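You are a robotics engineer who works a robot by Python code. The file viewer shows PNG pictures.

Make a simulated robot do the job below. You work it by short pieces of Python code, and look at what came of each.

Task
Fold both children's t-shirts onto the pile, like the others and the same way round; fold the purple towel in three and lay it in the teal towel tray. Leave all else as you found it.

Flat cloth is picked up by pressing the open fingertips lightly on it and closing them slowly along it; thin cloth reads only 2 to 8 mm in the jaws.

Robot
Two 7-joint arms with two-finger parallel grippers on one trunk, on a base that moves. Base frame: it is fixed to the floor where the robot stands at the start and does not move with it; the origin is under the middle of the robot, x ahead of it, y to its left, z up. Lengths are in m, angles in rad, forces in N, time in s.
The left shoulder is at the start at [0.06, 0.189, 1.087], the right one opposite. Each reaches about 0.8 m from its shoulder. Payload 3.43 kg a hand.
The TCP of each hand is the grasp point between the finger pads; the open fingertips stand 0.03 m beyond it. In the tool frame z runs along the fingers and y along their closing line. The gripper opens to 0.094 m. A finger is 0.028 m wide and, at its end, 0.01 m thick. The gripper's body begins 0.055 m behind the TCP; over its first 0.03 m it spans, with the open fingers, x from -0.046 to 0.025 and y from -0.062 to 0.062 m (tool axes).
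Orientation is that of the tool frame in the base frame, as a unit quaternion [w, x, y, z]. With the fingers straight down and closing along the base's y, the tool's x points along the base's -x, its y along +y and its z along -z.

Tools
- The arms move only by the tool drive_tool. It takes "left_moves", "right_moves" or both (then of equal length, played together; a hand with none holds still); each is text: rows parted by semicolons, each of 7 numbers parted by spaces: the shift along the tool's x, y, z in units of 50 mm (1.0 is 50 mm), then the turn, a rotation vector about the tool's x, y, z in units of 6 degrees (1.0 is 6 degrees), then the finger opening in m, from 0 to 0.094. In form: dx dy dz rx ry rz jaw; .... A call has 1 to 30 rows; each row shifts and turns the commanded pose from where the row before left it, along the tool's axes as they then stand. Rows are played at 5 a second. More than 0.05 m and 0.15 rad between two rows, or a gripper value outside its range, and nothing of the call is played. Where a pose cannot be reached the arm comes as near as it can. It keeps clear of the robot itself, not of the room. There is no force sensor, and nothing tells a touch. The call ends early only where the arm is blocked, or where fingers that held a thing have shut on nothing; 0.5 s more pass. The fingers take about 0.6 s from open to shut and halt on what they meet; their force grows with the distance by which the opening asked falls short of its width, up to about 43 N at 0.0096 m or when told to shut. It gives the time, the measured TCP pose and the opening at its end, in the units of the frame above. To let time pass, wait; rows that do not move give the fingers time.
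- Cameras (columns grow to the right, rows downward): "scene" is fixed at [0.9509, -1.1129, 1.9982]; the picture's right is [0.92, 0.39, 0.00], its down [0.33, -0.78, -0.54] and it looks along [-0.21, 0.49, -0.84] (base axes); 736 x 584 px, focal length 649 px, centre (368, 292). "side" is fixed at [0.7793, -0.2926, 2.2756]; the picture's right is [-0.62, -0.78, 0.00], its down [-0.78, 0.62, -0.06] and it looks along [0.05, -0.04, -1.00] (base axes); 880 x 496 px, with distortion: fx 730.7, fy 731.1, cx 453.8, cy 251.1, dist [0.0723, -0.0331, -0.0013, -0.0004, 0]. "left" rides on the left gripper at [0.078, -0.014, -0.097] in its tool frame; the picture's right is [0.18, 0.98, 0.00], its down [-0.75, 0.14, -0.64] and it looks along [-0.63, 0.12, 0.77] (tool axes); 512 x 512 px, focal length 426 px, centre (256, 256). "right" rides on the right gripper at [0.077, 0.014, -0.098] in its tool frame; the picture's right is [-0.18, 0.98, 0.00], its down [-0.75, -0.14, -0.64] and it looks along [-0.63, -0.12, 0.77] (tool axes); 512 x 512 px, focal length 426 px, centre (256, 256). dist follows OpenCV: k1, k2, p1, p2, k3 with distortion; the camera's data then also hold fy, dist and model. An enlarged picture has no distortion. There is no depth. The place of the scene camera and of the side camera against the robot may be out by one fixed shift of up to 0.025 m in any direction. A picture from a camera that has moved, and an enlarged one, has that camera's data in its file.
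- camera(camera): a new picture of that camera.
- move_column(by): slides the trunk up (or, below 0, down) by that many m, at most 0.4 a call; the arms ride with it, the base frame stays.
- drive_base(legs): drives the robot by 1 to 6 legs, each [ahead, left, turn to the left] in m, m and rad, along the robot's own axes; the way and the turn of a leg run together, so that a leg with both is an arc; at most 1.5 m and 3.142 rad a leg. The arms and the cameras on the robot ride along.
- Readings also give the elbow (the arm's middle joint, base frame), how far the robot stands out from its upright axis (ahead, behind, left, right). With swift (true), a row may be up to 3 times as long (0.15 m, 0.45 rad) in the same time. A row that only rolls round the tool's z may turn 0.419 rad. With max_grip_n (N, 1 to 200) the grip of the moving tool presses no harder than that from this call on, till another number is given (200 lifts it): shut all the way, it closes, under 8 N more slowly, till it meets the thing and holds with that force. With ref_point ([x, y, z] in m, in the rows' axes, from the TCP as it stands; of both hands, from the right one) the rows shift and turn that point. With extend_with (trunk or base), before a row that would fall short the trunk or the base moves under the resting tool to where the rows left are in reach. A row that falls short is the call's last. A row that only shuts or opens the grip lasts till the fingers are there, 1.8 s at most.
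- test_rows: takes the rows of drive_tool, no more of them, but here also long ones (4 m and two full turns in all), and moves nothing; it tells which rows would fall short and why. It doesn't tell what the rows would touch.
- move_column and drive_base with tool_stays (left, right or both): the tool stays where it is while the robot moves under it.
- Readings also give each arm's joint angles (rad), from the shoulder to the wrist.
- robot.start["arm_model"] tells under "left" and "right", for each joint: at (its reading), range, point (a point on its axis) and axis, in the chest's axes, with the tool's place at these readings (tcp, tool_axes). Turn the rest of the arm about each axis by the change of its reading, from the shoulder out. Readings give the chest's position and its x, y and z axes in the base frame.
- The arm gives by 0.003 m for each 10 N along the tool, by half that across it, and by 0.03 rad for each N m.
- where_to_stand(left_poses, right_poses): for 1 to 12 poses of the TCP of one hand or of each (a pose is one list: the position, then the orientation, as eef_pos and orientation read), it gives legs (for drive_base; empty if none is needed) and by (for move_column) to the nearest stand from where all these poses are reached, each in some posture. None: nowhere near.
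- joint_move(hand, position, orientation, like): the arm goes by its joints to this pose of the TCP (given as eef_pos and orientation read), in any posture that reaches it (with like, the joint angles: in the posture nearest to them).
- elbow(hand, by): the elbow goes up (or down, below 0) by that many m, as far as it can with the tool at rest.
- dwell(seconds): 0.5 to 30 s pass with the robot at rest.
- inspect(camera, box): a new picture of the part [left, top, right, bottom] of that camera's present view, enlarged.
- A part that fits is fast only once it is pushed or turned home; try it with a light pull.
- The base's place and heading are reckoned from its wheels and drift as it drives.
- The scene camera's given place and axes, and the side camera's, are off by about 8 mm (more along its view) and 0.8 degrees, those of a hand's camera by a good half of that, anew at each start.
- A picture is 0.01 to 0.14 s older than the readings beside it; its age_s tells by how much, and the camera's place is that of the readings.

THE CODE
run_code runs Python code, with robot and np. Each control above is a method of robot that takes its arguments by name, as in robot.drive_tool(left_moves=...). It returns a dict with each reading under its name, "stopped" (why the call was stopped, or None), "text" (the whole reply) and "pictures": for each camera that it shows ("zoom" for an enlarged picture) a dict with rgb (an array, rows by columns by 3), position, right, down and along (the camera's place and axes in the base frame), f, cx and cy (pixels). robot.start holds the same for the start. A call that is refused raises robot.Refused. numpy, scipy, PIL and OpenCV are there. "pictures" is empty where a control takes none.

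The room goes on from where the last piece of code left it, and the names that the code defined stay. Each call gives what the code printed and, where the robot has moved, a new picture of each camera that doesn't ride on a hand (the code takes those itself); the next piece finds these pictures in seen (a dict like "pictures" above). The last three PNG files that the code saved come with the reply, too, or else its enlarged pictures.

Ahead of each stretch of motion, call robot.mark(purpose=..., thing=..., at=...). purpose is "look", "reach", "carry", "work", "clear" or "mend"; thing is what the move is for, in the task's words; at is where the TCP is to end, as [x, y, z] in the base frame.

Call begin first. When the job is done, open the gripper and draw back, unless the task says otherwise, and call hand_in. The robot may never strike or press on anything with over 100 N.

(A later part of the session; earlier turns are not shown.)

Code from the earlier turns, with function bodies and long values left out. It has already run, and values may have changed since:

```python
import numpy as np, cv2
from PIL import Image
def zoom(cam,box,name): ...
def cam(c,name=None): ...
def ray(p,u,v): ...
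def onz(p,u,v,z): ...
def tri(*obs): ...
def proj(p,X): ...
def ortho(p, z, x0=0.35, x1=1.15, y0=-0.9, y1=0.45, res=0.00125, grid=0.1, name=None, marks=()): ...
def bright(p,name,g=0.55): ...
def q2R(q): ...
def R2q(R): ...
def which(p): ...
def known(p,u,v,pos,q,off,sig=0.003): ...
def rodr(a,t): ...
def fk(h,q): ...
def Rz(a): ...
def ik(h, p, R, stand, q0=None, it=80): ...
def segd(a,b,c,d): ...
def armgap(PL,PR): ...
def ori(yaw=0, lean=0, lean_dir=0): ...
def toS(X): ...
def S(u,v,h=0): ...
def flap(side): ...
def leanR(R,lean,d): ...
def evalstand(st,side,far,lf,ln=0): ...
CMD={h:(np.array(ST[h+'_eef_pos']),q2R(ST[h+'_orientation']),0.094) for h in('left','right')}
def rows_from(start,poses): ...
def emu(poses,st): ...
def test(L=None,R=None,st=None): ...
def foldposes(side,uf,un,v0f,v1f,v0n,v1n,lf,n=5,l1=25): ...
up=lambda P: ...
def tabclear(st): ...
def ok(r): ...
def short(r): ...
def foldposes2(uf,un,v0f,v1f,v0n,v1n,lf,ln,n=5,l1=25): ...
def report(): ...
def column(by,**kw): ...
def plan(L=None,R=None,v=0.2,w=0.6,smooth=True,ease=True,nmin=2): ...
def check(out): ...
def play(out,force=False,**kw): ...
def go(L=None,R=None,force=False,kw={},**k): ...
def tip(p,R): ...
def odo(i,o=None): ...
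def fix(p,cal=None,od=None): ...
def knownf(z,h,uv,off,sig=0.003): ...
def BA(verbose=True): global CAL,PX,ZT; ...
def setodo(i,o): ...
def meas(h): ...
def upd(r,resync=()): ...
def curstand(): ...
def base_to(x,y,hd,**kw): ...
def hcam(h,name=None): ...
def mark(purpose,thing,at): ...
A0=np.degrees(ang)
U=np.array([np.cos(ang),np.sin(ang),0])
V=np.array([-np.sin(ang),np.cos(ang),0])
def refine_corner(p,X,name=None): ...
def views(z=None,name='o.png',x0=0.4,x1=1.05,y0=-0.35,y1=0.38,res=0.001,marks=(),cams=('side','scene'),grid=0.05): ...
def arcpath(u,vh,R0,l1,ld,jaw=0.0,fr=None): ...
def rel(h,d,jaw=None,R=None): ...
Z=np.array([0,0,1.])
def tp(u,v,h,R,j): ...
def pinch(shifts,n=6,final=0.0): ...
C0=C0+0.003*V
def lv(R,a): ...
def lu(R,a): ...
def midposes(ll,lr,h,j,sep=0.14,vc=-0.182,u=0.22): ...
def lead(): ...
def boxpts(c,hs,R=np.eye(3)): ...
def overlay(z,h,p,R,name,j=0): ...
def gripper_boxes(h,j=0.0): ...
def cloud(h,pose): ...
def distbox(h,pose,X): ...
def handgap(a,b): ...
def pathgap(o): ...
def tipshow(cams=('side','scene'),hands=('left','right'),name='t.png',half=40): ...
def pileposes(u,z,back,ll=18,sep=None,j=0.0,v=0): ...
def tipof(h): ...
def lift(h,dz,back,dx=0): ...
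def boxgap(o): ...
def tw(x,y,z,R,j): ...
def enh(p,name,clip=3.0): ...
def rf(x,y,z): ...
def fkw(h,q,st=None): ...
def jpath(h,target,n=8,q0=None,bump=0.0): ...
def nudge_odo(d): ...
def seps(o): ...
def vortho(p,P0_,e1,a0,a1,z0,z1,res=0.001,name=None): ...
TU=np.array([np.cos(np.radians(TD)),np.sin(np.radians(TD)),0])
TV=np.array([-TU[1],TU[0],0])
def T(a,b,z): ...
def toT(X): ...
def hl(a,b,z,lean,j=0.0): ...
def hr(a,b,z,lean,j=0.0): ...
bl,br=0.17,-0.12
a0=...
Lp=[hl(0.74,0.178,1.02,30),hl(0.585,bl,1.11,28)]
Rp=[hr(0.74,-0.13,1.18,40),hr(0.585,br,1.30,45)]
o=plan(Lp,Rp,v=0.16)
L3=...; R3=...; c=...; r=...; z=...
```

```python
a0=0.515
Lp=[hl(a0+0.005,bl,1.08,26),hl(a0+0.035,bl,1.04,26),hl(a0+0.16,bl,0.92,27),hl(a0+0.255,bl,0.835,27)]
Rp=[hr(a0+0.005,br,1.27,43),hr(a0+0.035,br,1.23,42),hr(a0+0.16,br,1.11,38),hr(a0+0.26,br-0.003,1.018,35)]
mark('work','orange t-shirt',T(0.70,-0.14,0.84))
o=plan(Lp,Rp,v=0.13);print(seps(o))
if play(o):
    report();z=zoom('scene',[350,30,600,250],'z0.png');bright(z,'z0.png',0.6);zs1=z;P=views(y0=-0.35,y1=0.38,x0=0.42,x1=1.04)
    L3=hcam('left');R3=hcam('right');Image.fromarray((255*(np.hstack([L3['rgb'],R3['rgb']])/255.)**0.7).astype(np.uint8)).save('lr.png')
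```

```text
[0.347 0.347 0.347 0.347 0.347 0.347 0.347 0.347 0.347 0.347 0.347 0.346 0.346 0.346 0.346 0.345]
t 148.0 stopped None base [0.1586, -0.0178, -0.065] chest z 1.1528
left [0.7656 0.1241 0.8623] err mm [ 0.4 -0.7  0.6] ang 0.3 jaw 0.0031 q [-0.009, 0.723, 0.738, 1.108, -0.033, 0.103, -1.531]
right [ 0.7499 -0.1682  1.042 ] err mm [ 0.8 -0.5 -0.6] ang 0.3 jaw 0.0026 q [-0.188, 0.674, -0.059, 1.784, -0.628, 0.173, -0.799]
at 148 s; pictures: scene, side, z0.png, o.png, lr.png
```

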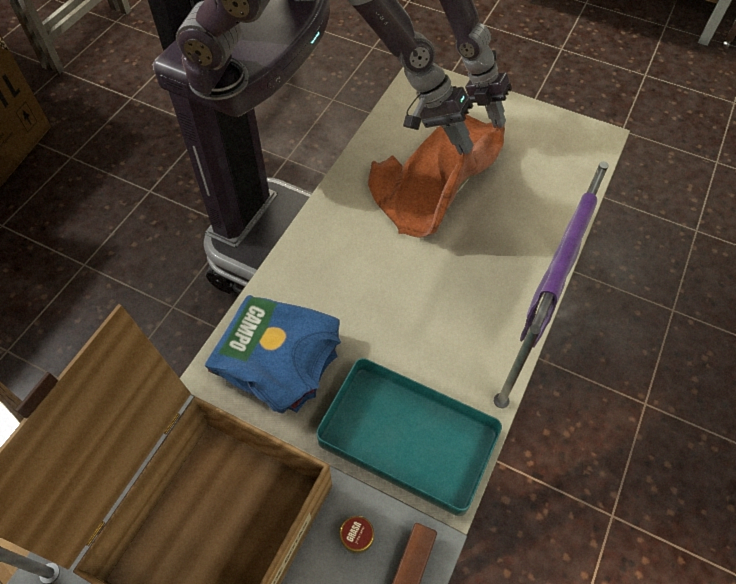

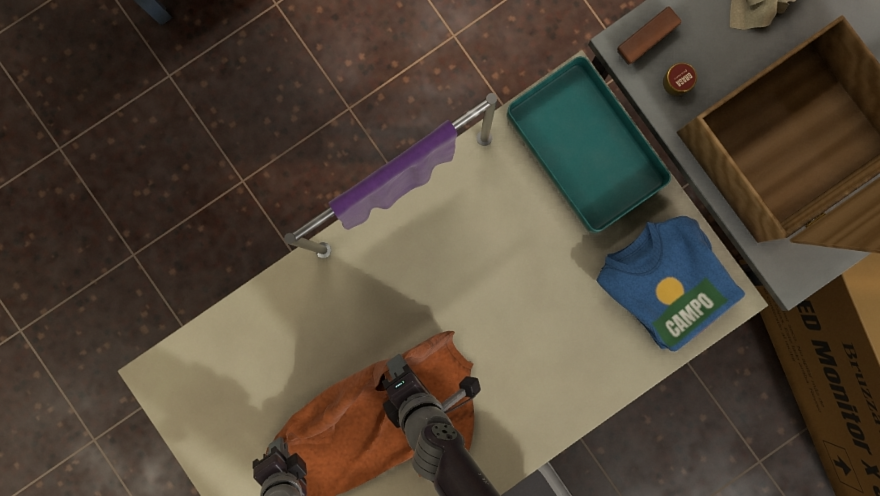

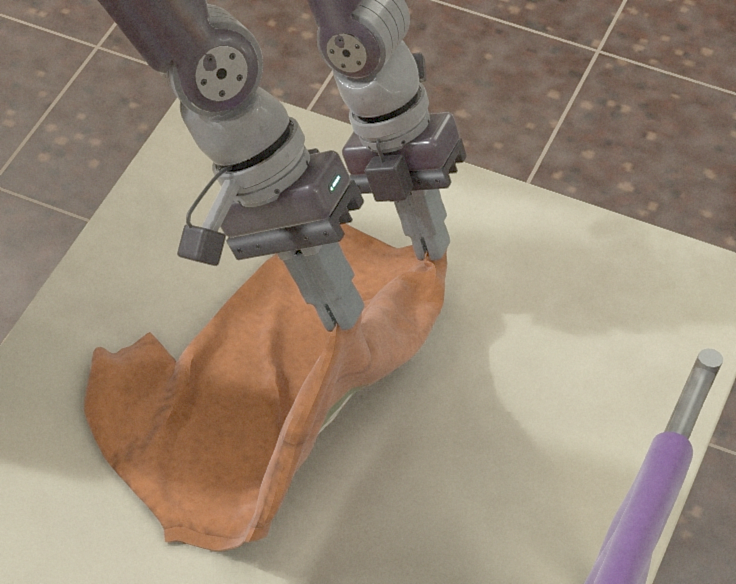

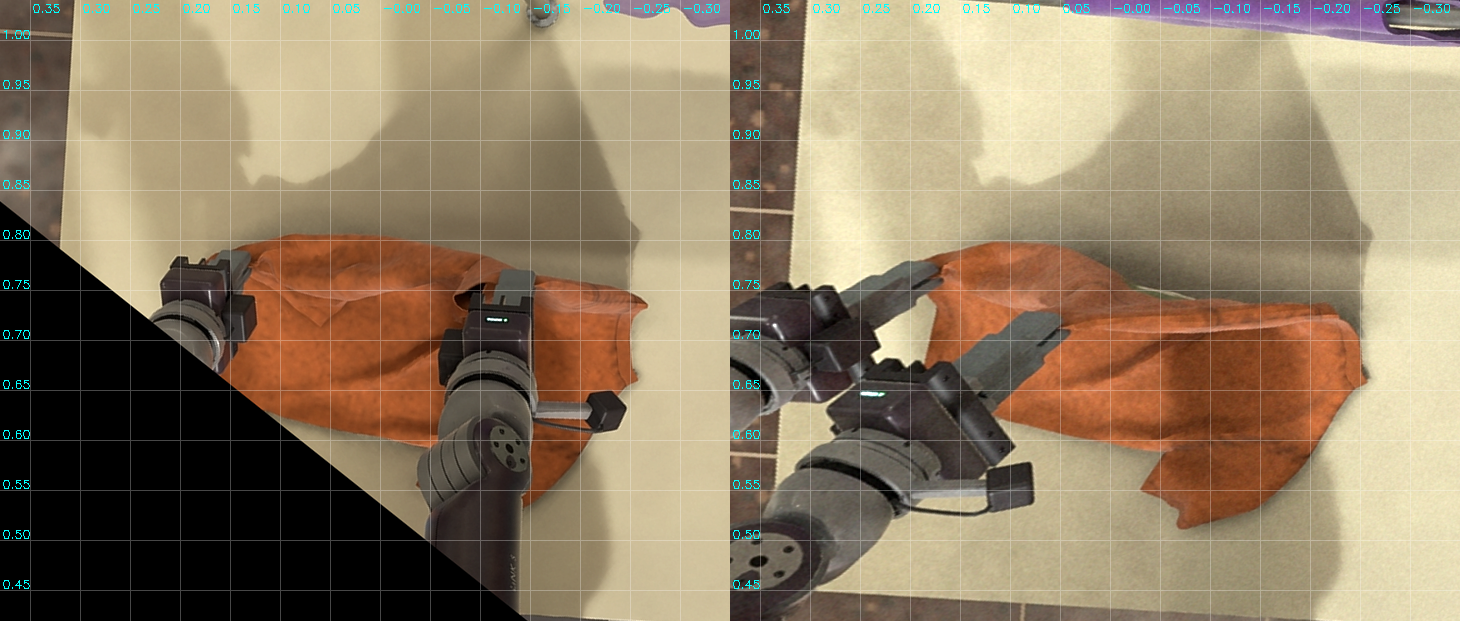

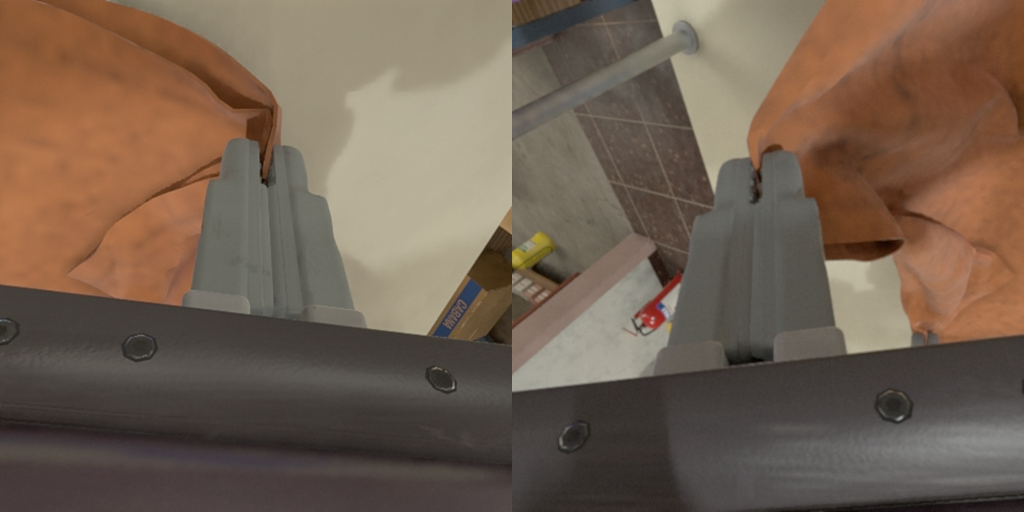

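```python
def setframe(c,a):
    global C0,U,V,A0
    A0=a;C0=np.array([c[0],c[1],0]);U=np.array([np.cos(np.radians(a)),np.sin(np.radians(a)),0]);V=np.array([-U[1],U[0],0])
setframe((0.805,0.167),-102.0)   # V points away from the robot
AV=A0+90
def ol(lean,yaw=0):return ori(AV-90+yaw,lean,AV)
def or_(lean,yaw=0):return ori(AV+90+yaw,lean,AV)
print(toS(tipof('left')),toS(tipof('right')))
Lp=[tp(0.04,0.022,0.028,ol(28),0),tp(0.033,0.05,0.016,ol(30),0)]
Rp=[tp(0.335,0.055,0.19,or_(35),0),tp(0.338,0.095,0.145,or_(35),0)]
o=plan(Lp,Rp,v=0.09);print(seps(o))
if play(o):
    report()
    o=plan([tp(0.033,0.052,0.02,ol(30),0.028),tp(0.028,0.045,0.05,ol(28),0.035),tp(0.02,0.01,0.10,ol(24),0.045)],v=[0.008,0.08,0.14])
    if play(o):
        z=zoom('scene',[380,60,580,250],'z0.png');bright(z,'z0.png',0.6);zs1=z;P=views(y0=-0.35,y1=0.38,x0=0.42,x1=1.04);L3=hcam('left','l.png')
```

```text
[ 0.0475 -0.0168] [0.3364 0.032 ]
[0.344 0.342 0.34  0.337 0.335 0.334 0.334 0.334]
t 150.9 stopped None base [0.1586, -0.0178, -0.065] chest z 1.1527
left [0.833  0.1262 0.8224] err mm [ 0.7 -1.3 -0.3] ang 0.3 jaw 0.0031 q [0.037, 1.045, 0.672, 0.668, 0.387, 0.251, -2.105]
right [ 0.8103 -0.1794  0.9503] err mm [-0.5  0.4  0. ] ang 0.1 jaw 0.0026 q [-0.187, 0.97, 0.037, 1.403, -0.927, 0.236, -0.38]
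at 153 s; pictures: scene, side, z0.png, o.png, l.png
```

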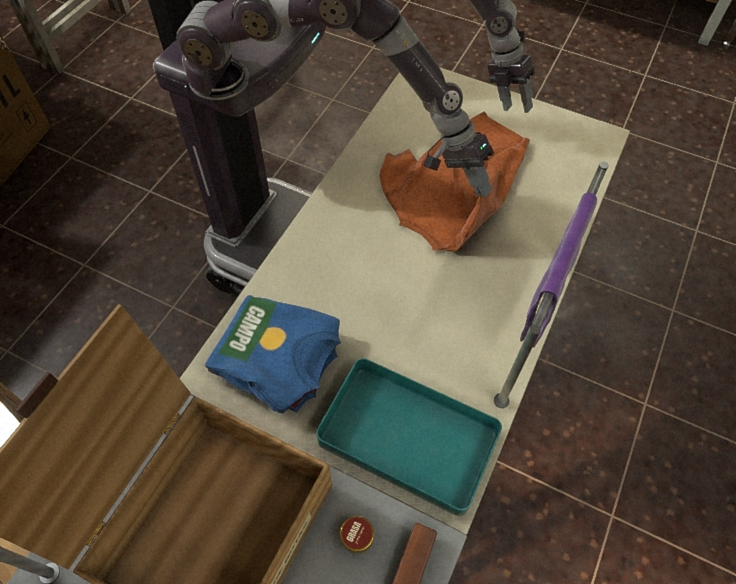

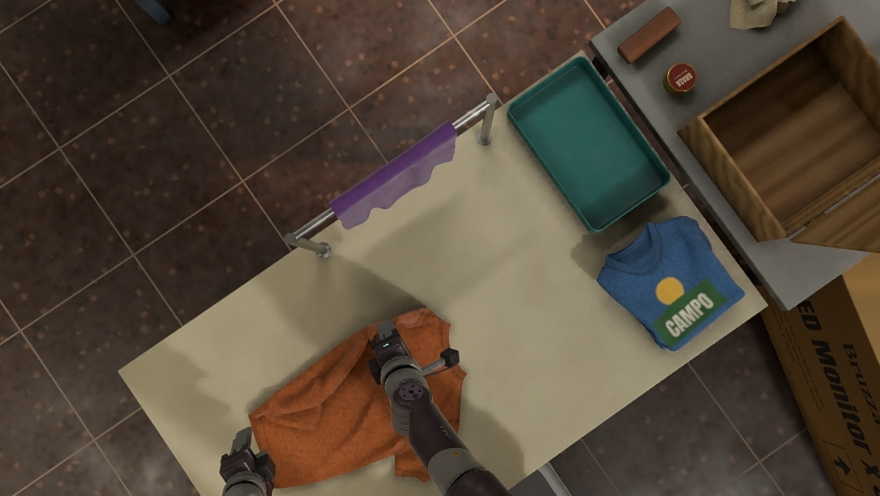

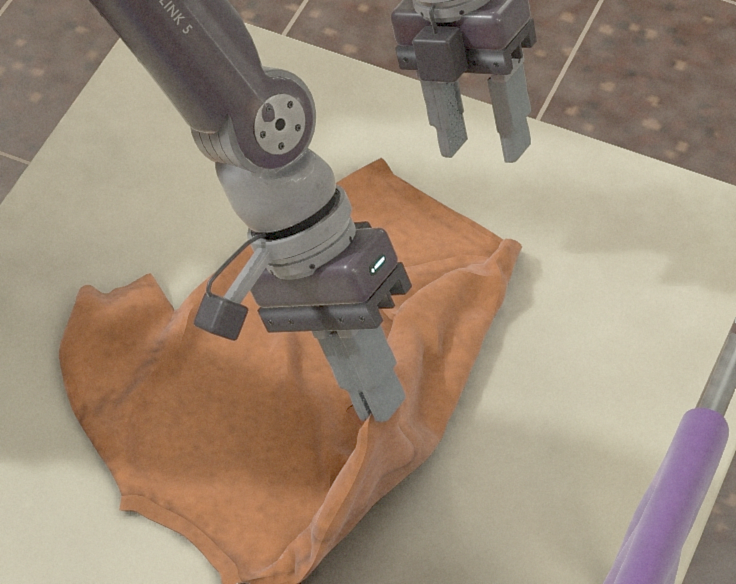

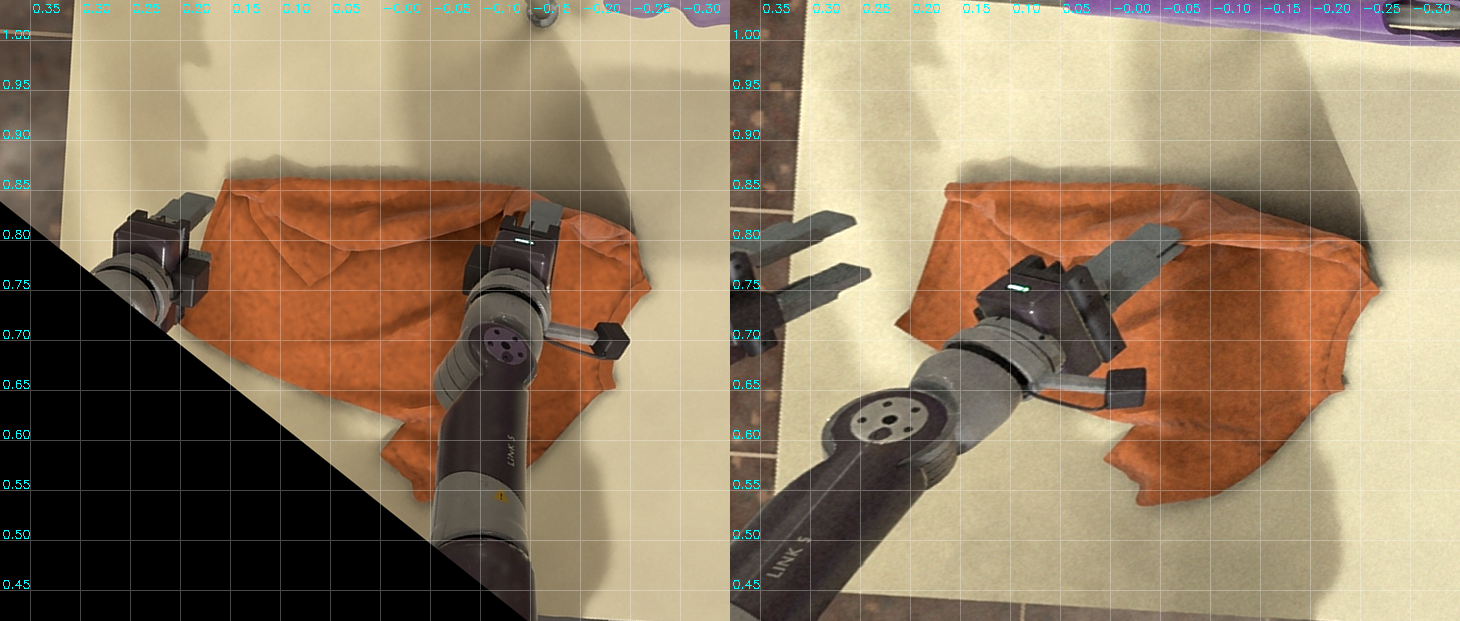

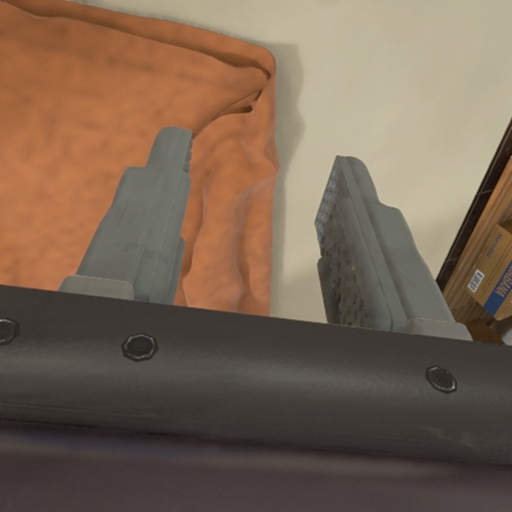

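```python
z=zoom('side',[235,375,345,465],'z1.png');enh(z,'z1.png',2.5);zs2=z
z=zoom('scene',[455,110,545,200],'z0.png');enh(z,'z0.png',2.5);zs1=z
R3=hcam('right','r.png')
```

```text
at 153 s; pictures: z1.png, z0.png, r.png
```

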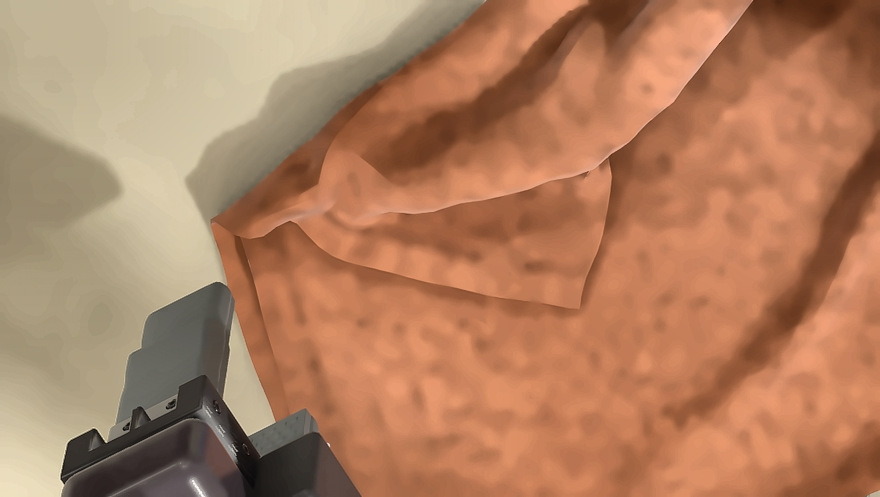

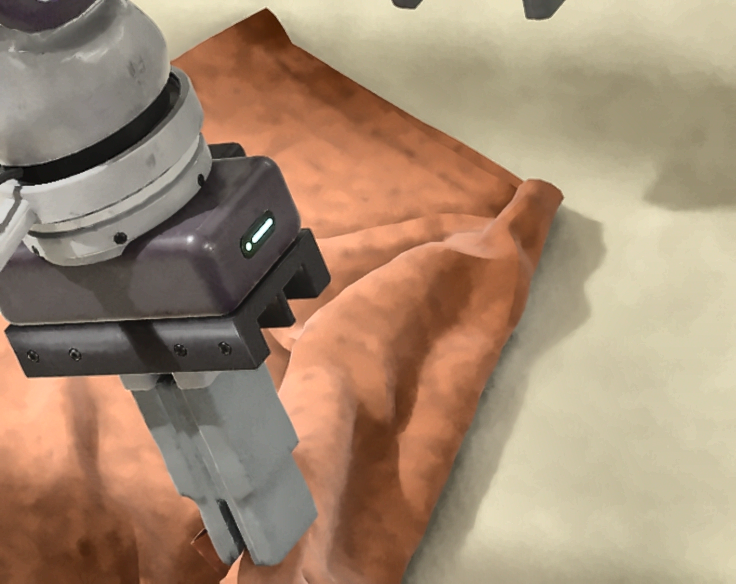

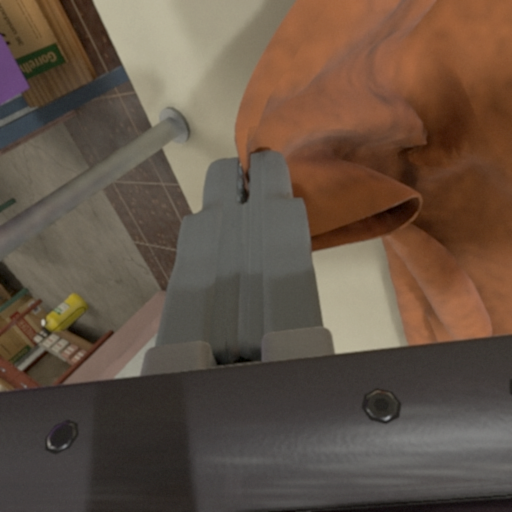

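```python
setframe((0.866,0.166),-111.5);AV=A0+90
print(toS(tipof('right')),toS(tipof('left')))
Rp=[tp(0.338,0.15,0.115,or_(35,8),0),tp(0.338,0.195,0.055,or_(38,8),0)]
mark('clear','orange t-shirt',Rp[-1][0])
o=plan(R=Rp,v=0.1);print(short(check(o)),Rp[-1][0])
Lh=tp(0.022,-0.152,0.07,ol(0),0.052);Rh=tp(0.33,-0.217,0.07,or_(0),0.052)
Rp2=[tp(0.338,0.196,0.056,or_(38,8),0.03),tp(0.338,0.16,0.115,or_(32,8),0.04),tp(0.335,-0.05,0.13,or_(14,4),0.05),Rh]
l0=CMD['left'];Lp2=[l0,l0,(0.5*(l0[0]+Lh[0])+0.005*Z,ol(12,4),0.05),Lh]
print(short(check(plan([l0,l0]+Lp2,Rp+Rp2))))
```

```text
[0.3391 0.0924] [ 0.0395 -0.044 ]
r 8 the arm is stretched; short by 0.008 m and 0.0 rad; the last [ 0.9064 -0.2132  0.8593]
r 4 the arm is stretched; short by 0.006 m and 0.0 rad; another
at 153 s; pictures: scene, side
```

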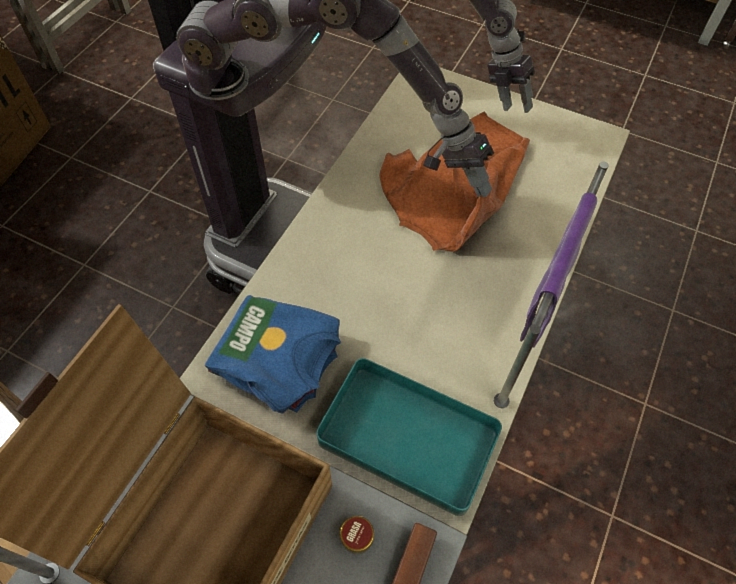

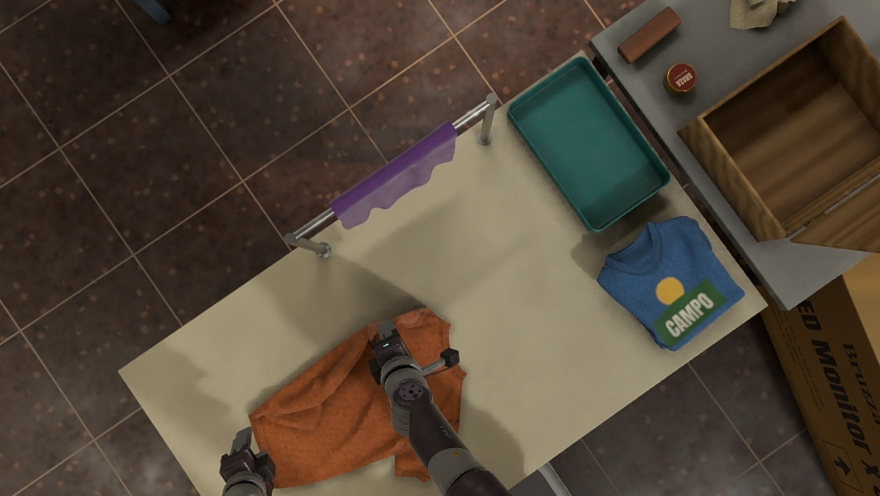

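```python
Rp=[tp(0.338,0.14,0.118,or_(36,8),0),tp(0.338,0.178,0.065,or_(40,8),0)]
if go(R=Rp,v=0.1):
    Rp2=[tp(0.338,0.179,0.066,or_(40,8),0.03),tp(0.338,0.15,0.125,or_(34,8),0.04),tp(0.335,-0.05,0.13,or_(16,4),0.05),Rh]
    o=plan(Lp2,Rp2,v=[0.005,0.12,0.2,0.18])
    mark('reach','orange t-shirt',Rh[0])
    if play(o):
        report();P=views(y0=-0.35,y1=0.38,x0=0.42,x1=1.04)
        L3=hcam('left');R3=hcam('right');Image.fromarray((255*(np.hstack([L3['rgb'],R3['rgb']])/255.)**0.7).astype(np.uint8)).save('lr.png')
```

```text
t 159.8 stopped None base [0.1586, -0.0178, -0.065] chest z 1.1528
left [0.7168 0.2008 0.8806] err mm [ 0.2 -0.4 -0.1] ang 0.2 jaw 0.0523 q [0.145, 0.78, 0.623, 0.97, 0.002, 0.764, -2.03]
right [ 0.5437 -0.061   0.8806] err mm [ 0.6  0.5 -0.1] ang 0.3 jaw 0.0518 q [-0.494, 0.742, 0.202, 1.901, -0.009, 0.293, -0.754]
at 160 s; pictures: scene, side, o.png, lr.png
```

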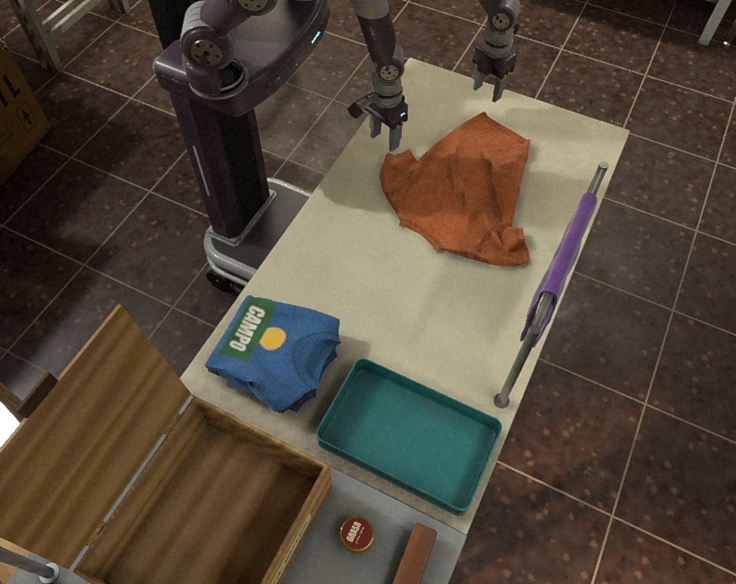

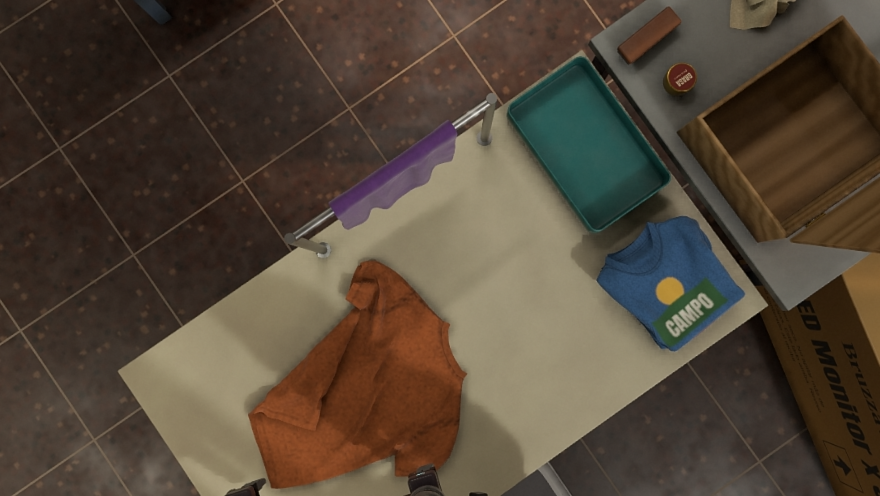

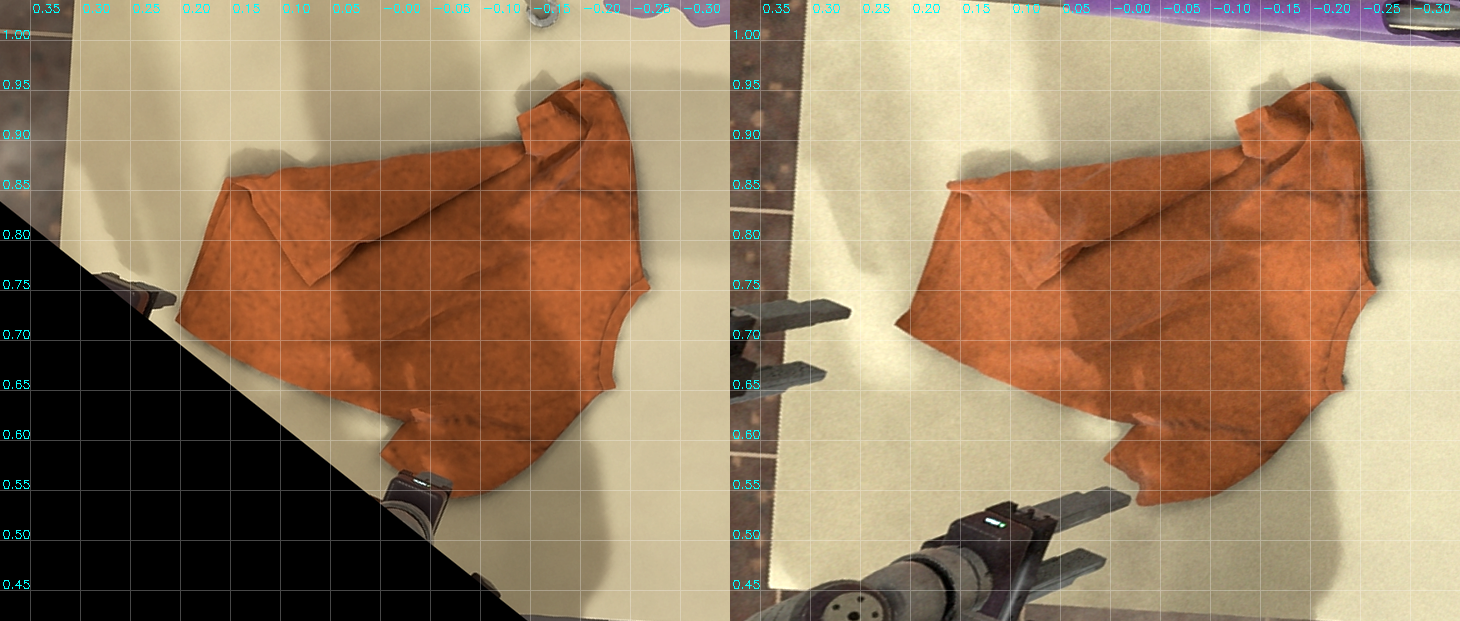

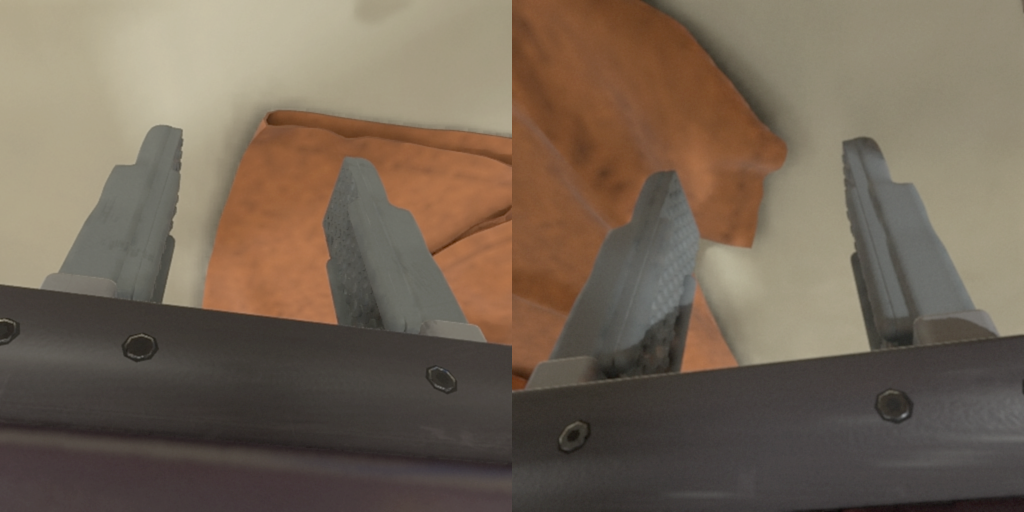

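```python
print('hem',[toS(onz(fix(L3),*uv,ZT+0.006)) for uv in[(266,115),(232,175),(505,137)]])
print('slv',[toS(onz(fix(R3),*uv,ZT+0.008)) for uv in[(240,247),(253,175),(274,155),(235,110),(190,45),(135,0)]])
cL=toS(onz(fix(L3),266,115,ZT+0.006));cR=toS(onz(fix(R3),274,155,ZT+0.008))
Lg=tp(cL[0]+0.024,cL[1]+0.005,0.001,ol(0),0.052);Rg=tp(cR[0]+0.012,cR[1]+0.012,0.001,or_(0),0.054)
print(toS(Lg[0]),toS(Rg[0]))
go([(Lg[0]+0.02*Z,*Lg[1:]),Lg],[(Rg[0]+0.02*Z,*Rg[1:]),Rg],v=[0.12,0.045]);report()
pinch({'left':0.023*V,'right':0.023*V});report()
L3=hcam('left');R3=hcam('right');Image.fromarray((255*(np.hstack([L3['rgb'],R3['rgb']])/255.)**0.7).astype(np.uint8)).save('lr.png')
```

```text
hem [array([ 0.0214, -0.1468]), array([ 0.0552, -0.1577]), array([ 0.0111, -0.0321])]
slv [array([ 0.2576, -0.1936]), array([ 0.3014, -0.2096]), array([ 0.3101, -0.2216]), array([ 0.335, -0.208]), array([ 0.3646, -0.1959]), array([ 0.3838, -0.1798])]
[ 0.0454 -0.1418] [ 0.3221 -0.2096]
t 161.5 stopped None base [0.1586, -0.0178, -0.065] chest z 1.1531
left [0.7176 0.1759 0.8137] err mm [0.2 0.2 2. ] ang 0.3 jaw 0.0523 q [0.093, 0.963, 0.618, 0.876, 0.003, 0.679, -1.979]
right [ 0.5536 -0.0563  0.8155] err mm [0.7 0.6 3.8] ang 0.4 jaw 0.0547 q [-0.494, 0.934, 0.237, 1.751, -0.009, 0.213, -0.756]
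t 164.3 stopped None base [0.1586, -0.0178, -0.065] chest z 1.1529
left [0.7393 0.1673 0.8137] err mm [ 0.5 -0.   2. ] ang 0.3 jaw 0.0043 q [0.073, 1.058, 0.539, 0.787, 0.002, 0.752, -1.957]
right [ 0.5749 -0.0644  0.8157] err mm [0.6 0.9 4. ] ang 0.1 jaw 0.0026 q [-0.452, 0.963, 0.213, 1.691, -0.002, 0.269, -0.805]
at 164 s; pictures: scene, side, lr.png
```

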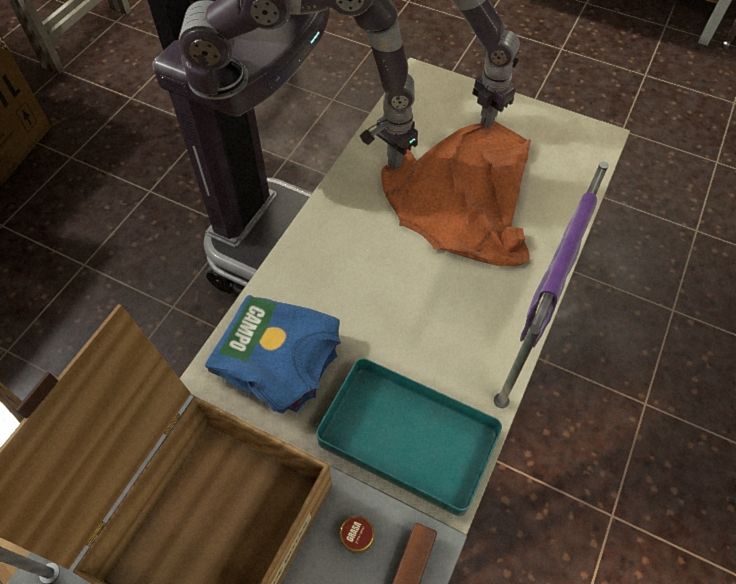

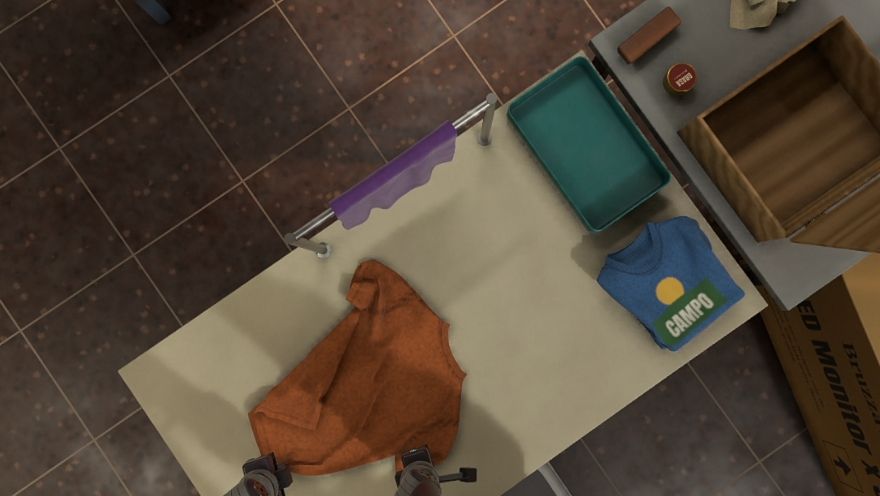

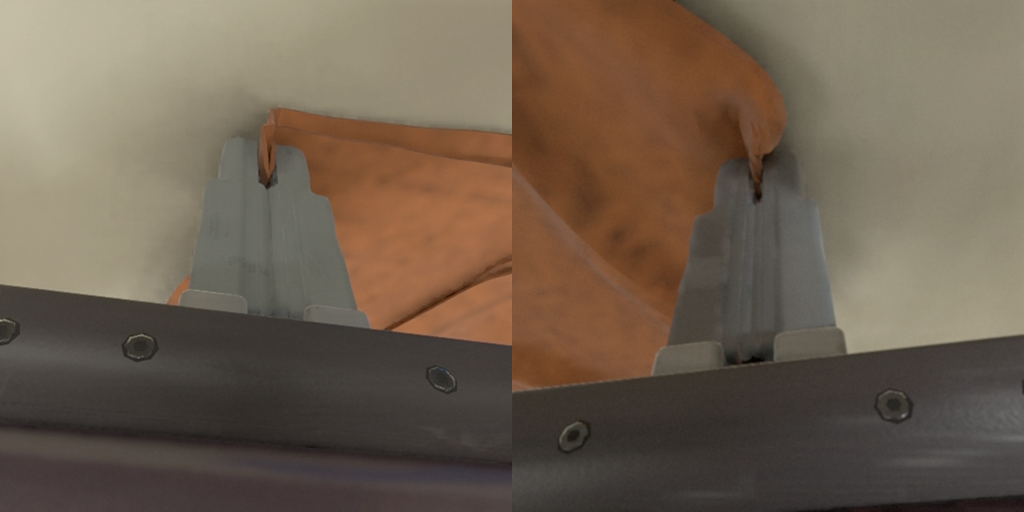

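```python
setframe((0.69,0.215),-98.0);AV=A0+90
uL,uR=0.025,0.307
def pair(vl,hl_,ll,vr,hr_,lr,j=0.0): return tp(uL,vl,hl_,ol(ll),j),tp(uR,vr,hr_,or_(lr),j)
SEQ=[pair(0.28,0.41,46,0.28,0.478,50),pair(0.275,0.365,44,0.275,0.433,48),pair(0.12,0.225,25,0.12,0.293,28),pair(-0.075,0.04,5,-0.075,0.108,5),pair(-0.05,0.018,-22,0.012,0.024,-22),
     pair(0.15,0.06,0,0.24,0.06,0),pair(0.15,0.0,0,0.235,0.0,0),pair(0.085,0.04,15,0.085,0.11,15),pair(0.045,0.02,28,-0.035,0.022,25)]
for s in[(0.26,-0.02,-6),(0.29,-0.02,-6),(0.31,-0.02,-6),(0.29,-0.02,5),(0.29,-0.06,10)]:
    s4=(s[0],s[1],np.radians(s[2]),1.152)
    eL=emu([p[0] for p in SEQ],s4);eR=emu([p[1] for p in SEQ],s4)
    m=lambda h,R:(CMD[h][0]+0.15*Z,leanR(CMD[h][1],20,0),0)
    print(s,np.round(tabclear(s4),2),short(test([m('left',0)]+eL,[m('right',0)]+eR)))
```

```text
(0.26, -0.02, -6) [0.06 0.22] l 10 joint 3, 7 at its end (1 is at the shoulder | r 7, 8 joint 3, 6 at its end (1 is at the shoulder
(0.29, -0.02, -6) [0.06 0.19] l 10 joint 3, 7 at its end (1 is at the shoulder | r 7 joint 6 at its end (1 is at the shoulder
(0.31, -0.02, -6) [0.06 0.17] l 10 joint 3, 7 at its end (1 is at the shoulder
(0.29, -0.02, 5) [0.02 0.18] l 10 joint 3, 7 at its end (1 is at the shoulder
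(0.29, -0.06, 10) [0.04 0.16] l 10 joint 3, 7 at its end (1 is at the shoulder
at 164 s; pictures: scene, side
```

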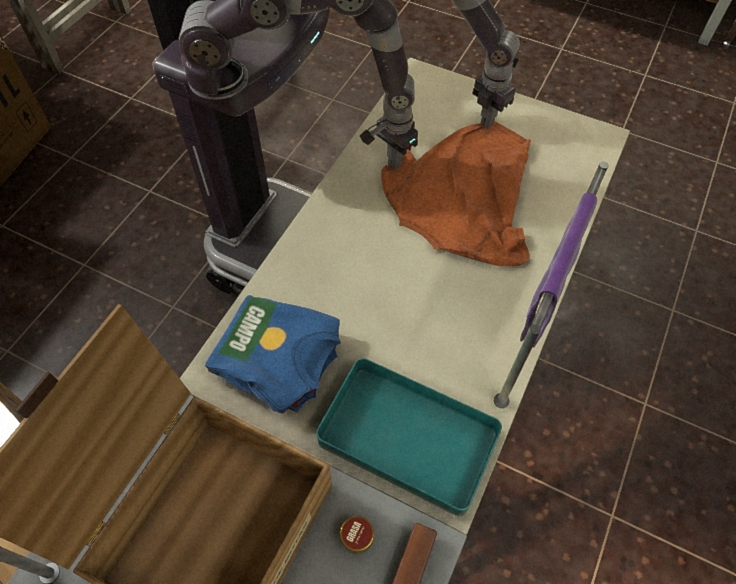

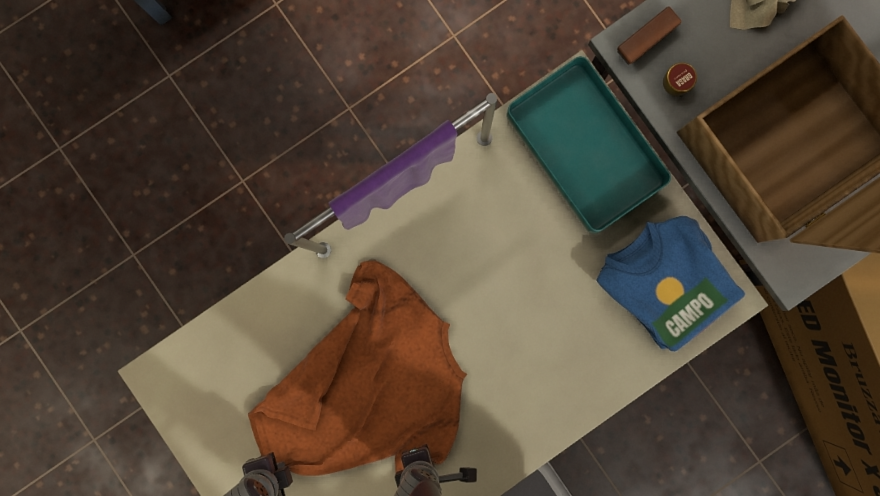

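```python
print(toS(tipof('left')),toS(tipof('right')))
a1,b1=pair(0.135,0.41,42,0.135,0.478,48)
midL=(0.5*(CMD['left'][0]+a1[0])-0.02*V,ori(AV-90-6,22,AV),0);midR=(0.5*(CMD['right'][0]+b1[0])-0.02*V,ori(AV+90-6,22,AV),0)
o=plan([midL,a1],[midR,b1],v=0.17);print(seps(o))
mark('work','orange t-shirt',SEQ[4][1][0])
if play(o):
    c=curstand();r=base_to(c[0]+0.143,c[1]-0.013,np.degrees(c[2]));report();print(tabclear(curstand()),toS(tipof('left')),toS(tipof('right')))
    z=zoom('scene',[440,20,660,270],'z0.png');bright(z,'z0.png',0.6);zs1=z;z=zoom('side',[150,230,420,440],'z1.png');bright(z,'z1.png',0.6);zs2=z
    L3=hcam('left');R3=hcam('right');Image.fromarray((255*(np.hstack([L3['rgb'],R3['rgb']])/255.)**0.7).astype(np.uint8)).save('lr.png')
```

```text
[0.0404 0.055 ] [ 0.2937 -0.0755]
[0.284 0.282 0.281 0.28  0.279 0.279 0.278 0.278 0.278 0.278 0.28  0.281 0.283 0.286 0.289 0.29 ]
t 170.9 stopped None base [0.3016, -0.0363, -0.075] chest z 1.1528
left [0.943  0.1598 1.2135] err mm [0. 0. 0.] ang 0.0 jaw 0.0041 q [0.134, 0.199, 0.525, 1.112, 0.251, 0.599, -1.943]
right [ 0.9033 -0.1193  1.2788] err mm [0. 0. 0.] ang 0.0 jaw 0.0026 q [-0.38, 0.424, -0.099, 1.447, -0.562, 0.663, -0.791]
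(np.float64(0.07271608563411766), np.float64(0.18660790406656355)) [0.0195 0.2783] [0.3013 0.28  ]
at 173 s; pictures: scene, side, z0.png, z1.png, lr.png
```

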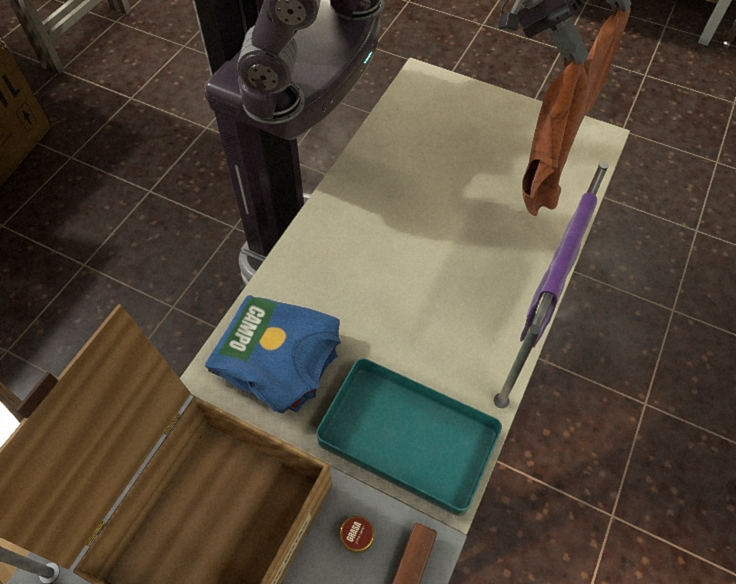

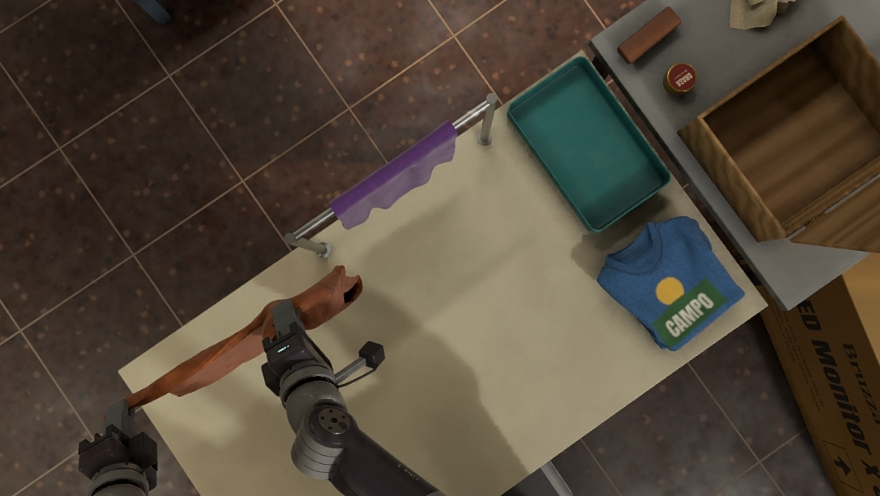

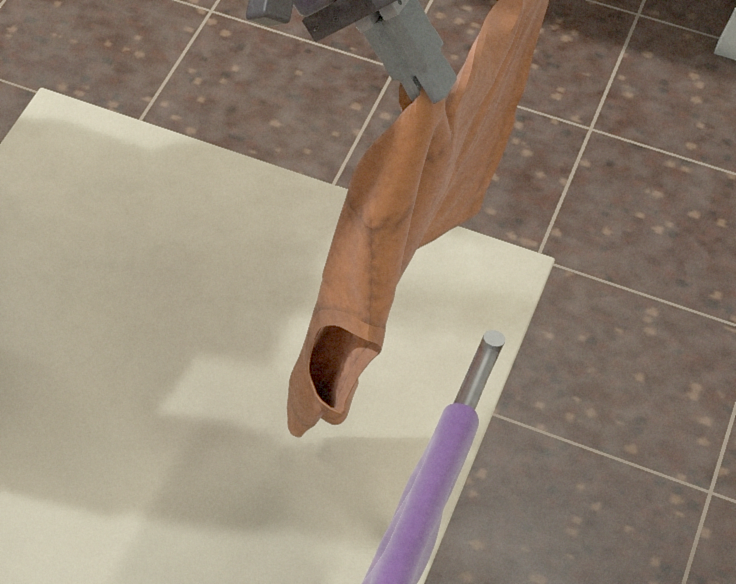

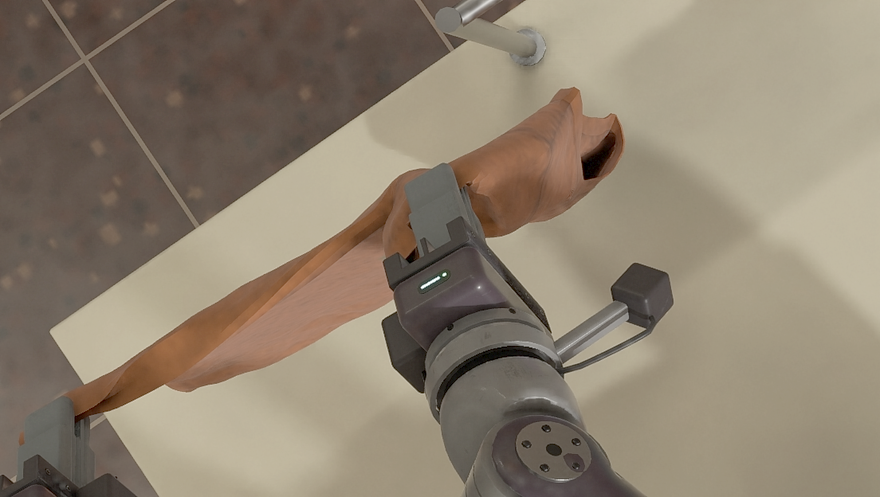

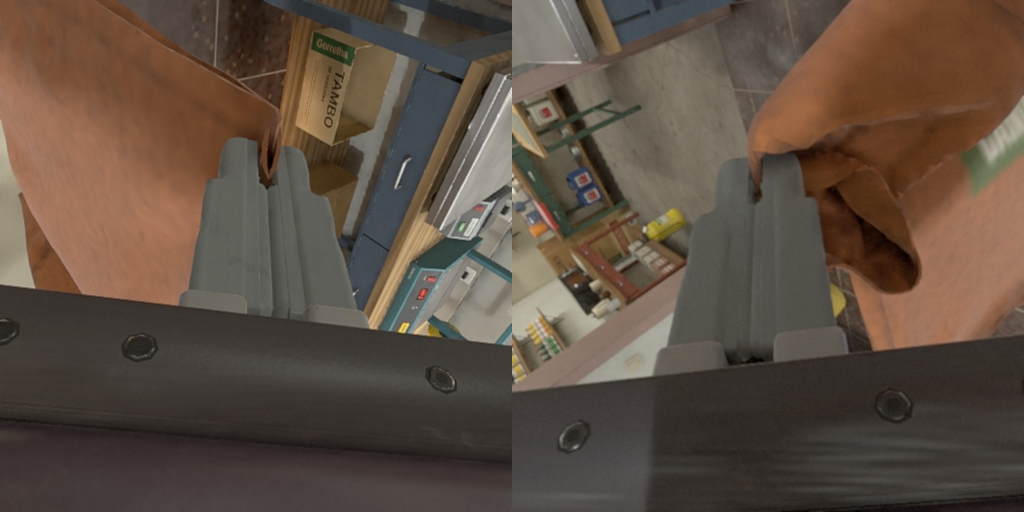

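```python
for z_ in(0.79,0.81,0.83):print(z_,toS(onz(fix(zs1),297,435,z_)))
S1=[pair(0.295,0.385,45,0.295,0.453,49),pair(0.275,0.355,43,0.275,0.423,47),pair(0.22,0.33,38,0.22,0.398,42),pair(0.14,0.265,28,0.14,0.333,32),pair(0.03,0.155,15,0.03,0.223,17)]
o=plan([p[0] for p in S1],[p[1] for p in S1],v=[0.08,0.1,0.14,0.15,0.15])
if play(o):
    report();z=zoom('scene',[400,50,620,260],'z0.png');bright(z,'z0.png',0.6);zs1=z;P=views(y0=-0.35,y1=0.38,x0=0.45,x1=1.04)
```

```text
0.79 [0.2525 0.2431]
0.81 [0.2698 0.2465]
0.83 [0.2872 0.2498]
t 179.2 stopped None base [0.3015, -0.0363, -0.075] chest z 1.1535
left [0.7091 0.187  0.9644] err mm [ 0.5 -0.1 -0.3] ang 0.3 jaw 0.0041 q [0.23, -0.098, 0.977, 1.778, 0.344, 0.241, -2.206]
right [ 0.6684 -0.0918  1.0327] err mm [0.1 0.2 0.3] ang 0.3 jaw 0.0026 q [-0.576, 0.175, 0.248, 2.162, -0.517, 0.363, -0.447]
at 180 s; pictures: scene, side, z0.png, o.png
```

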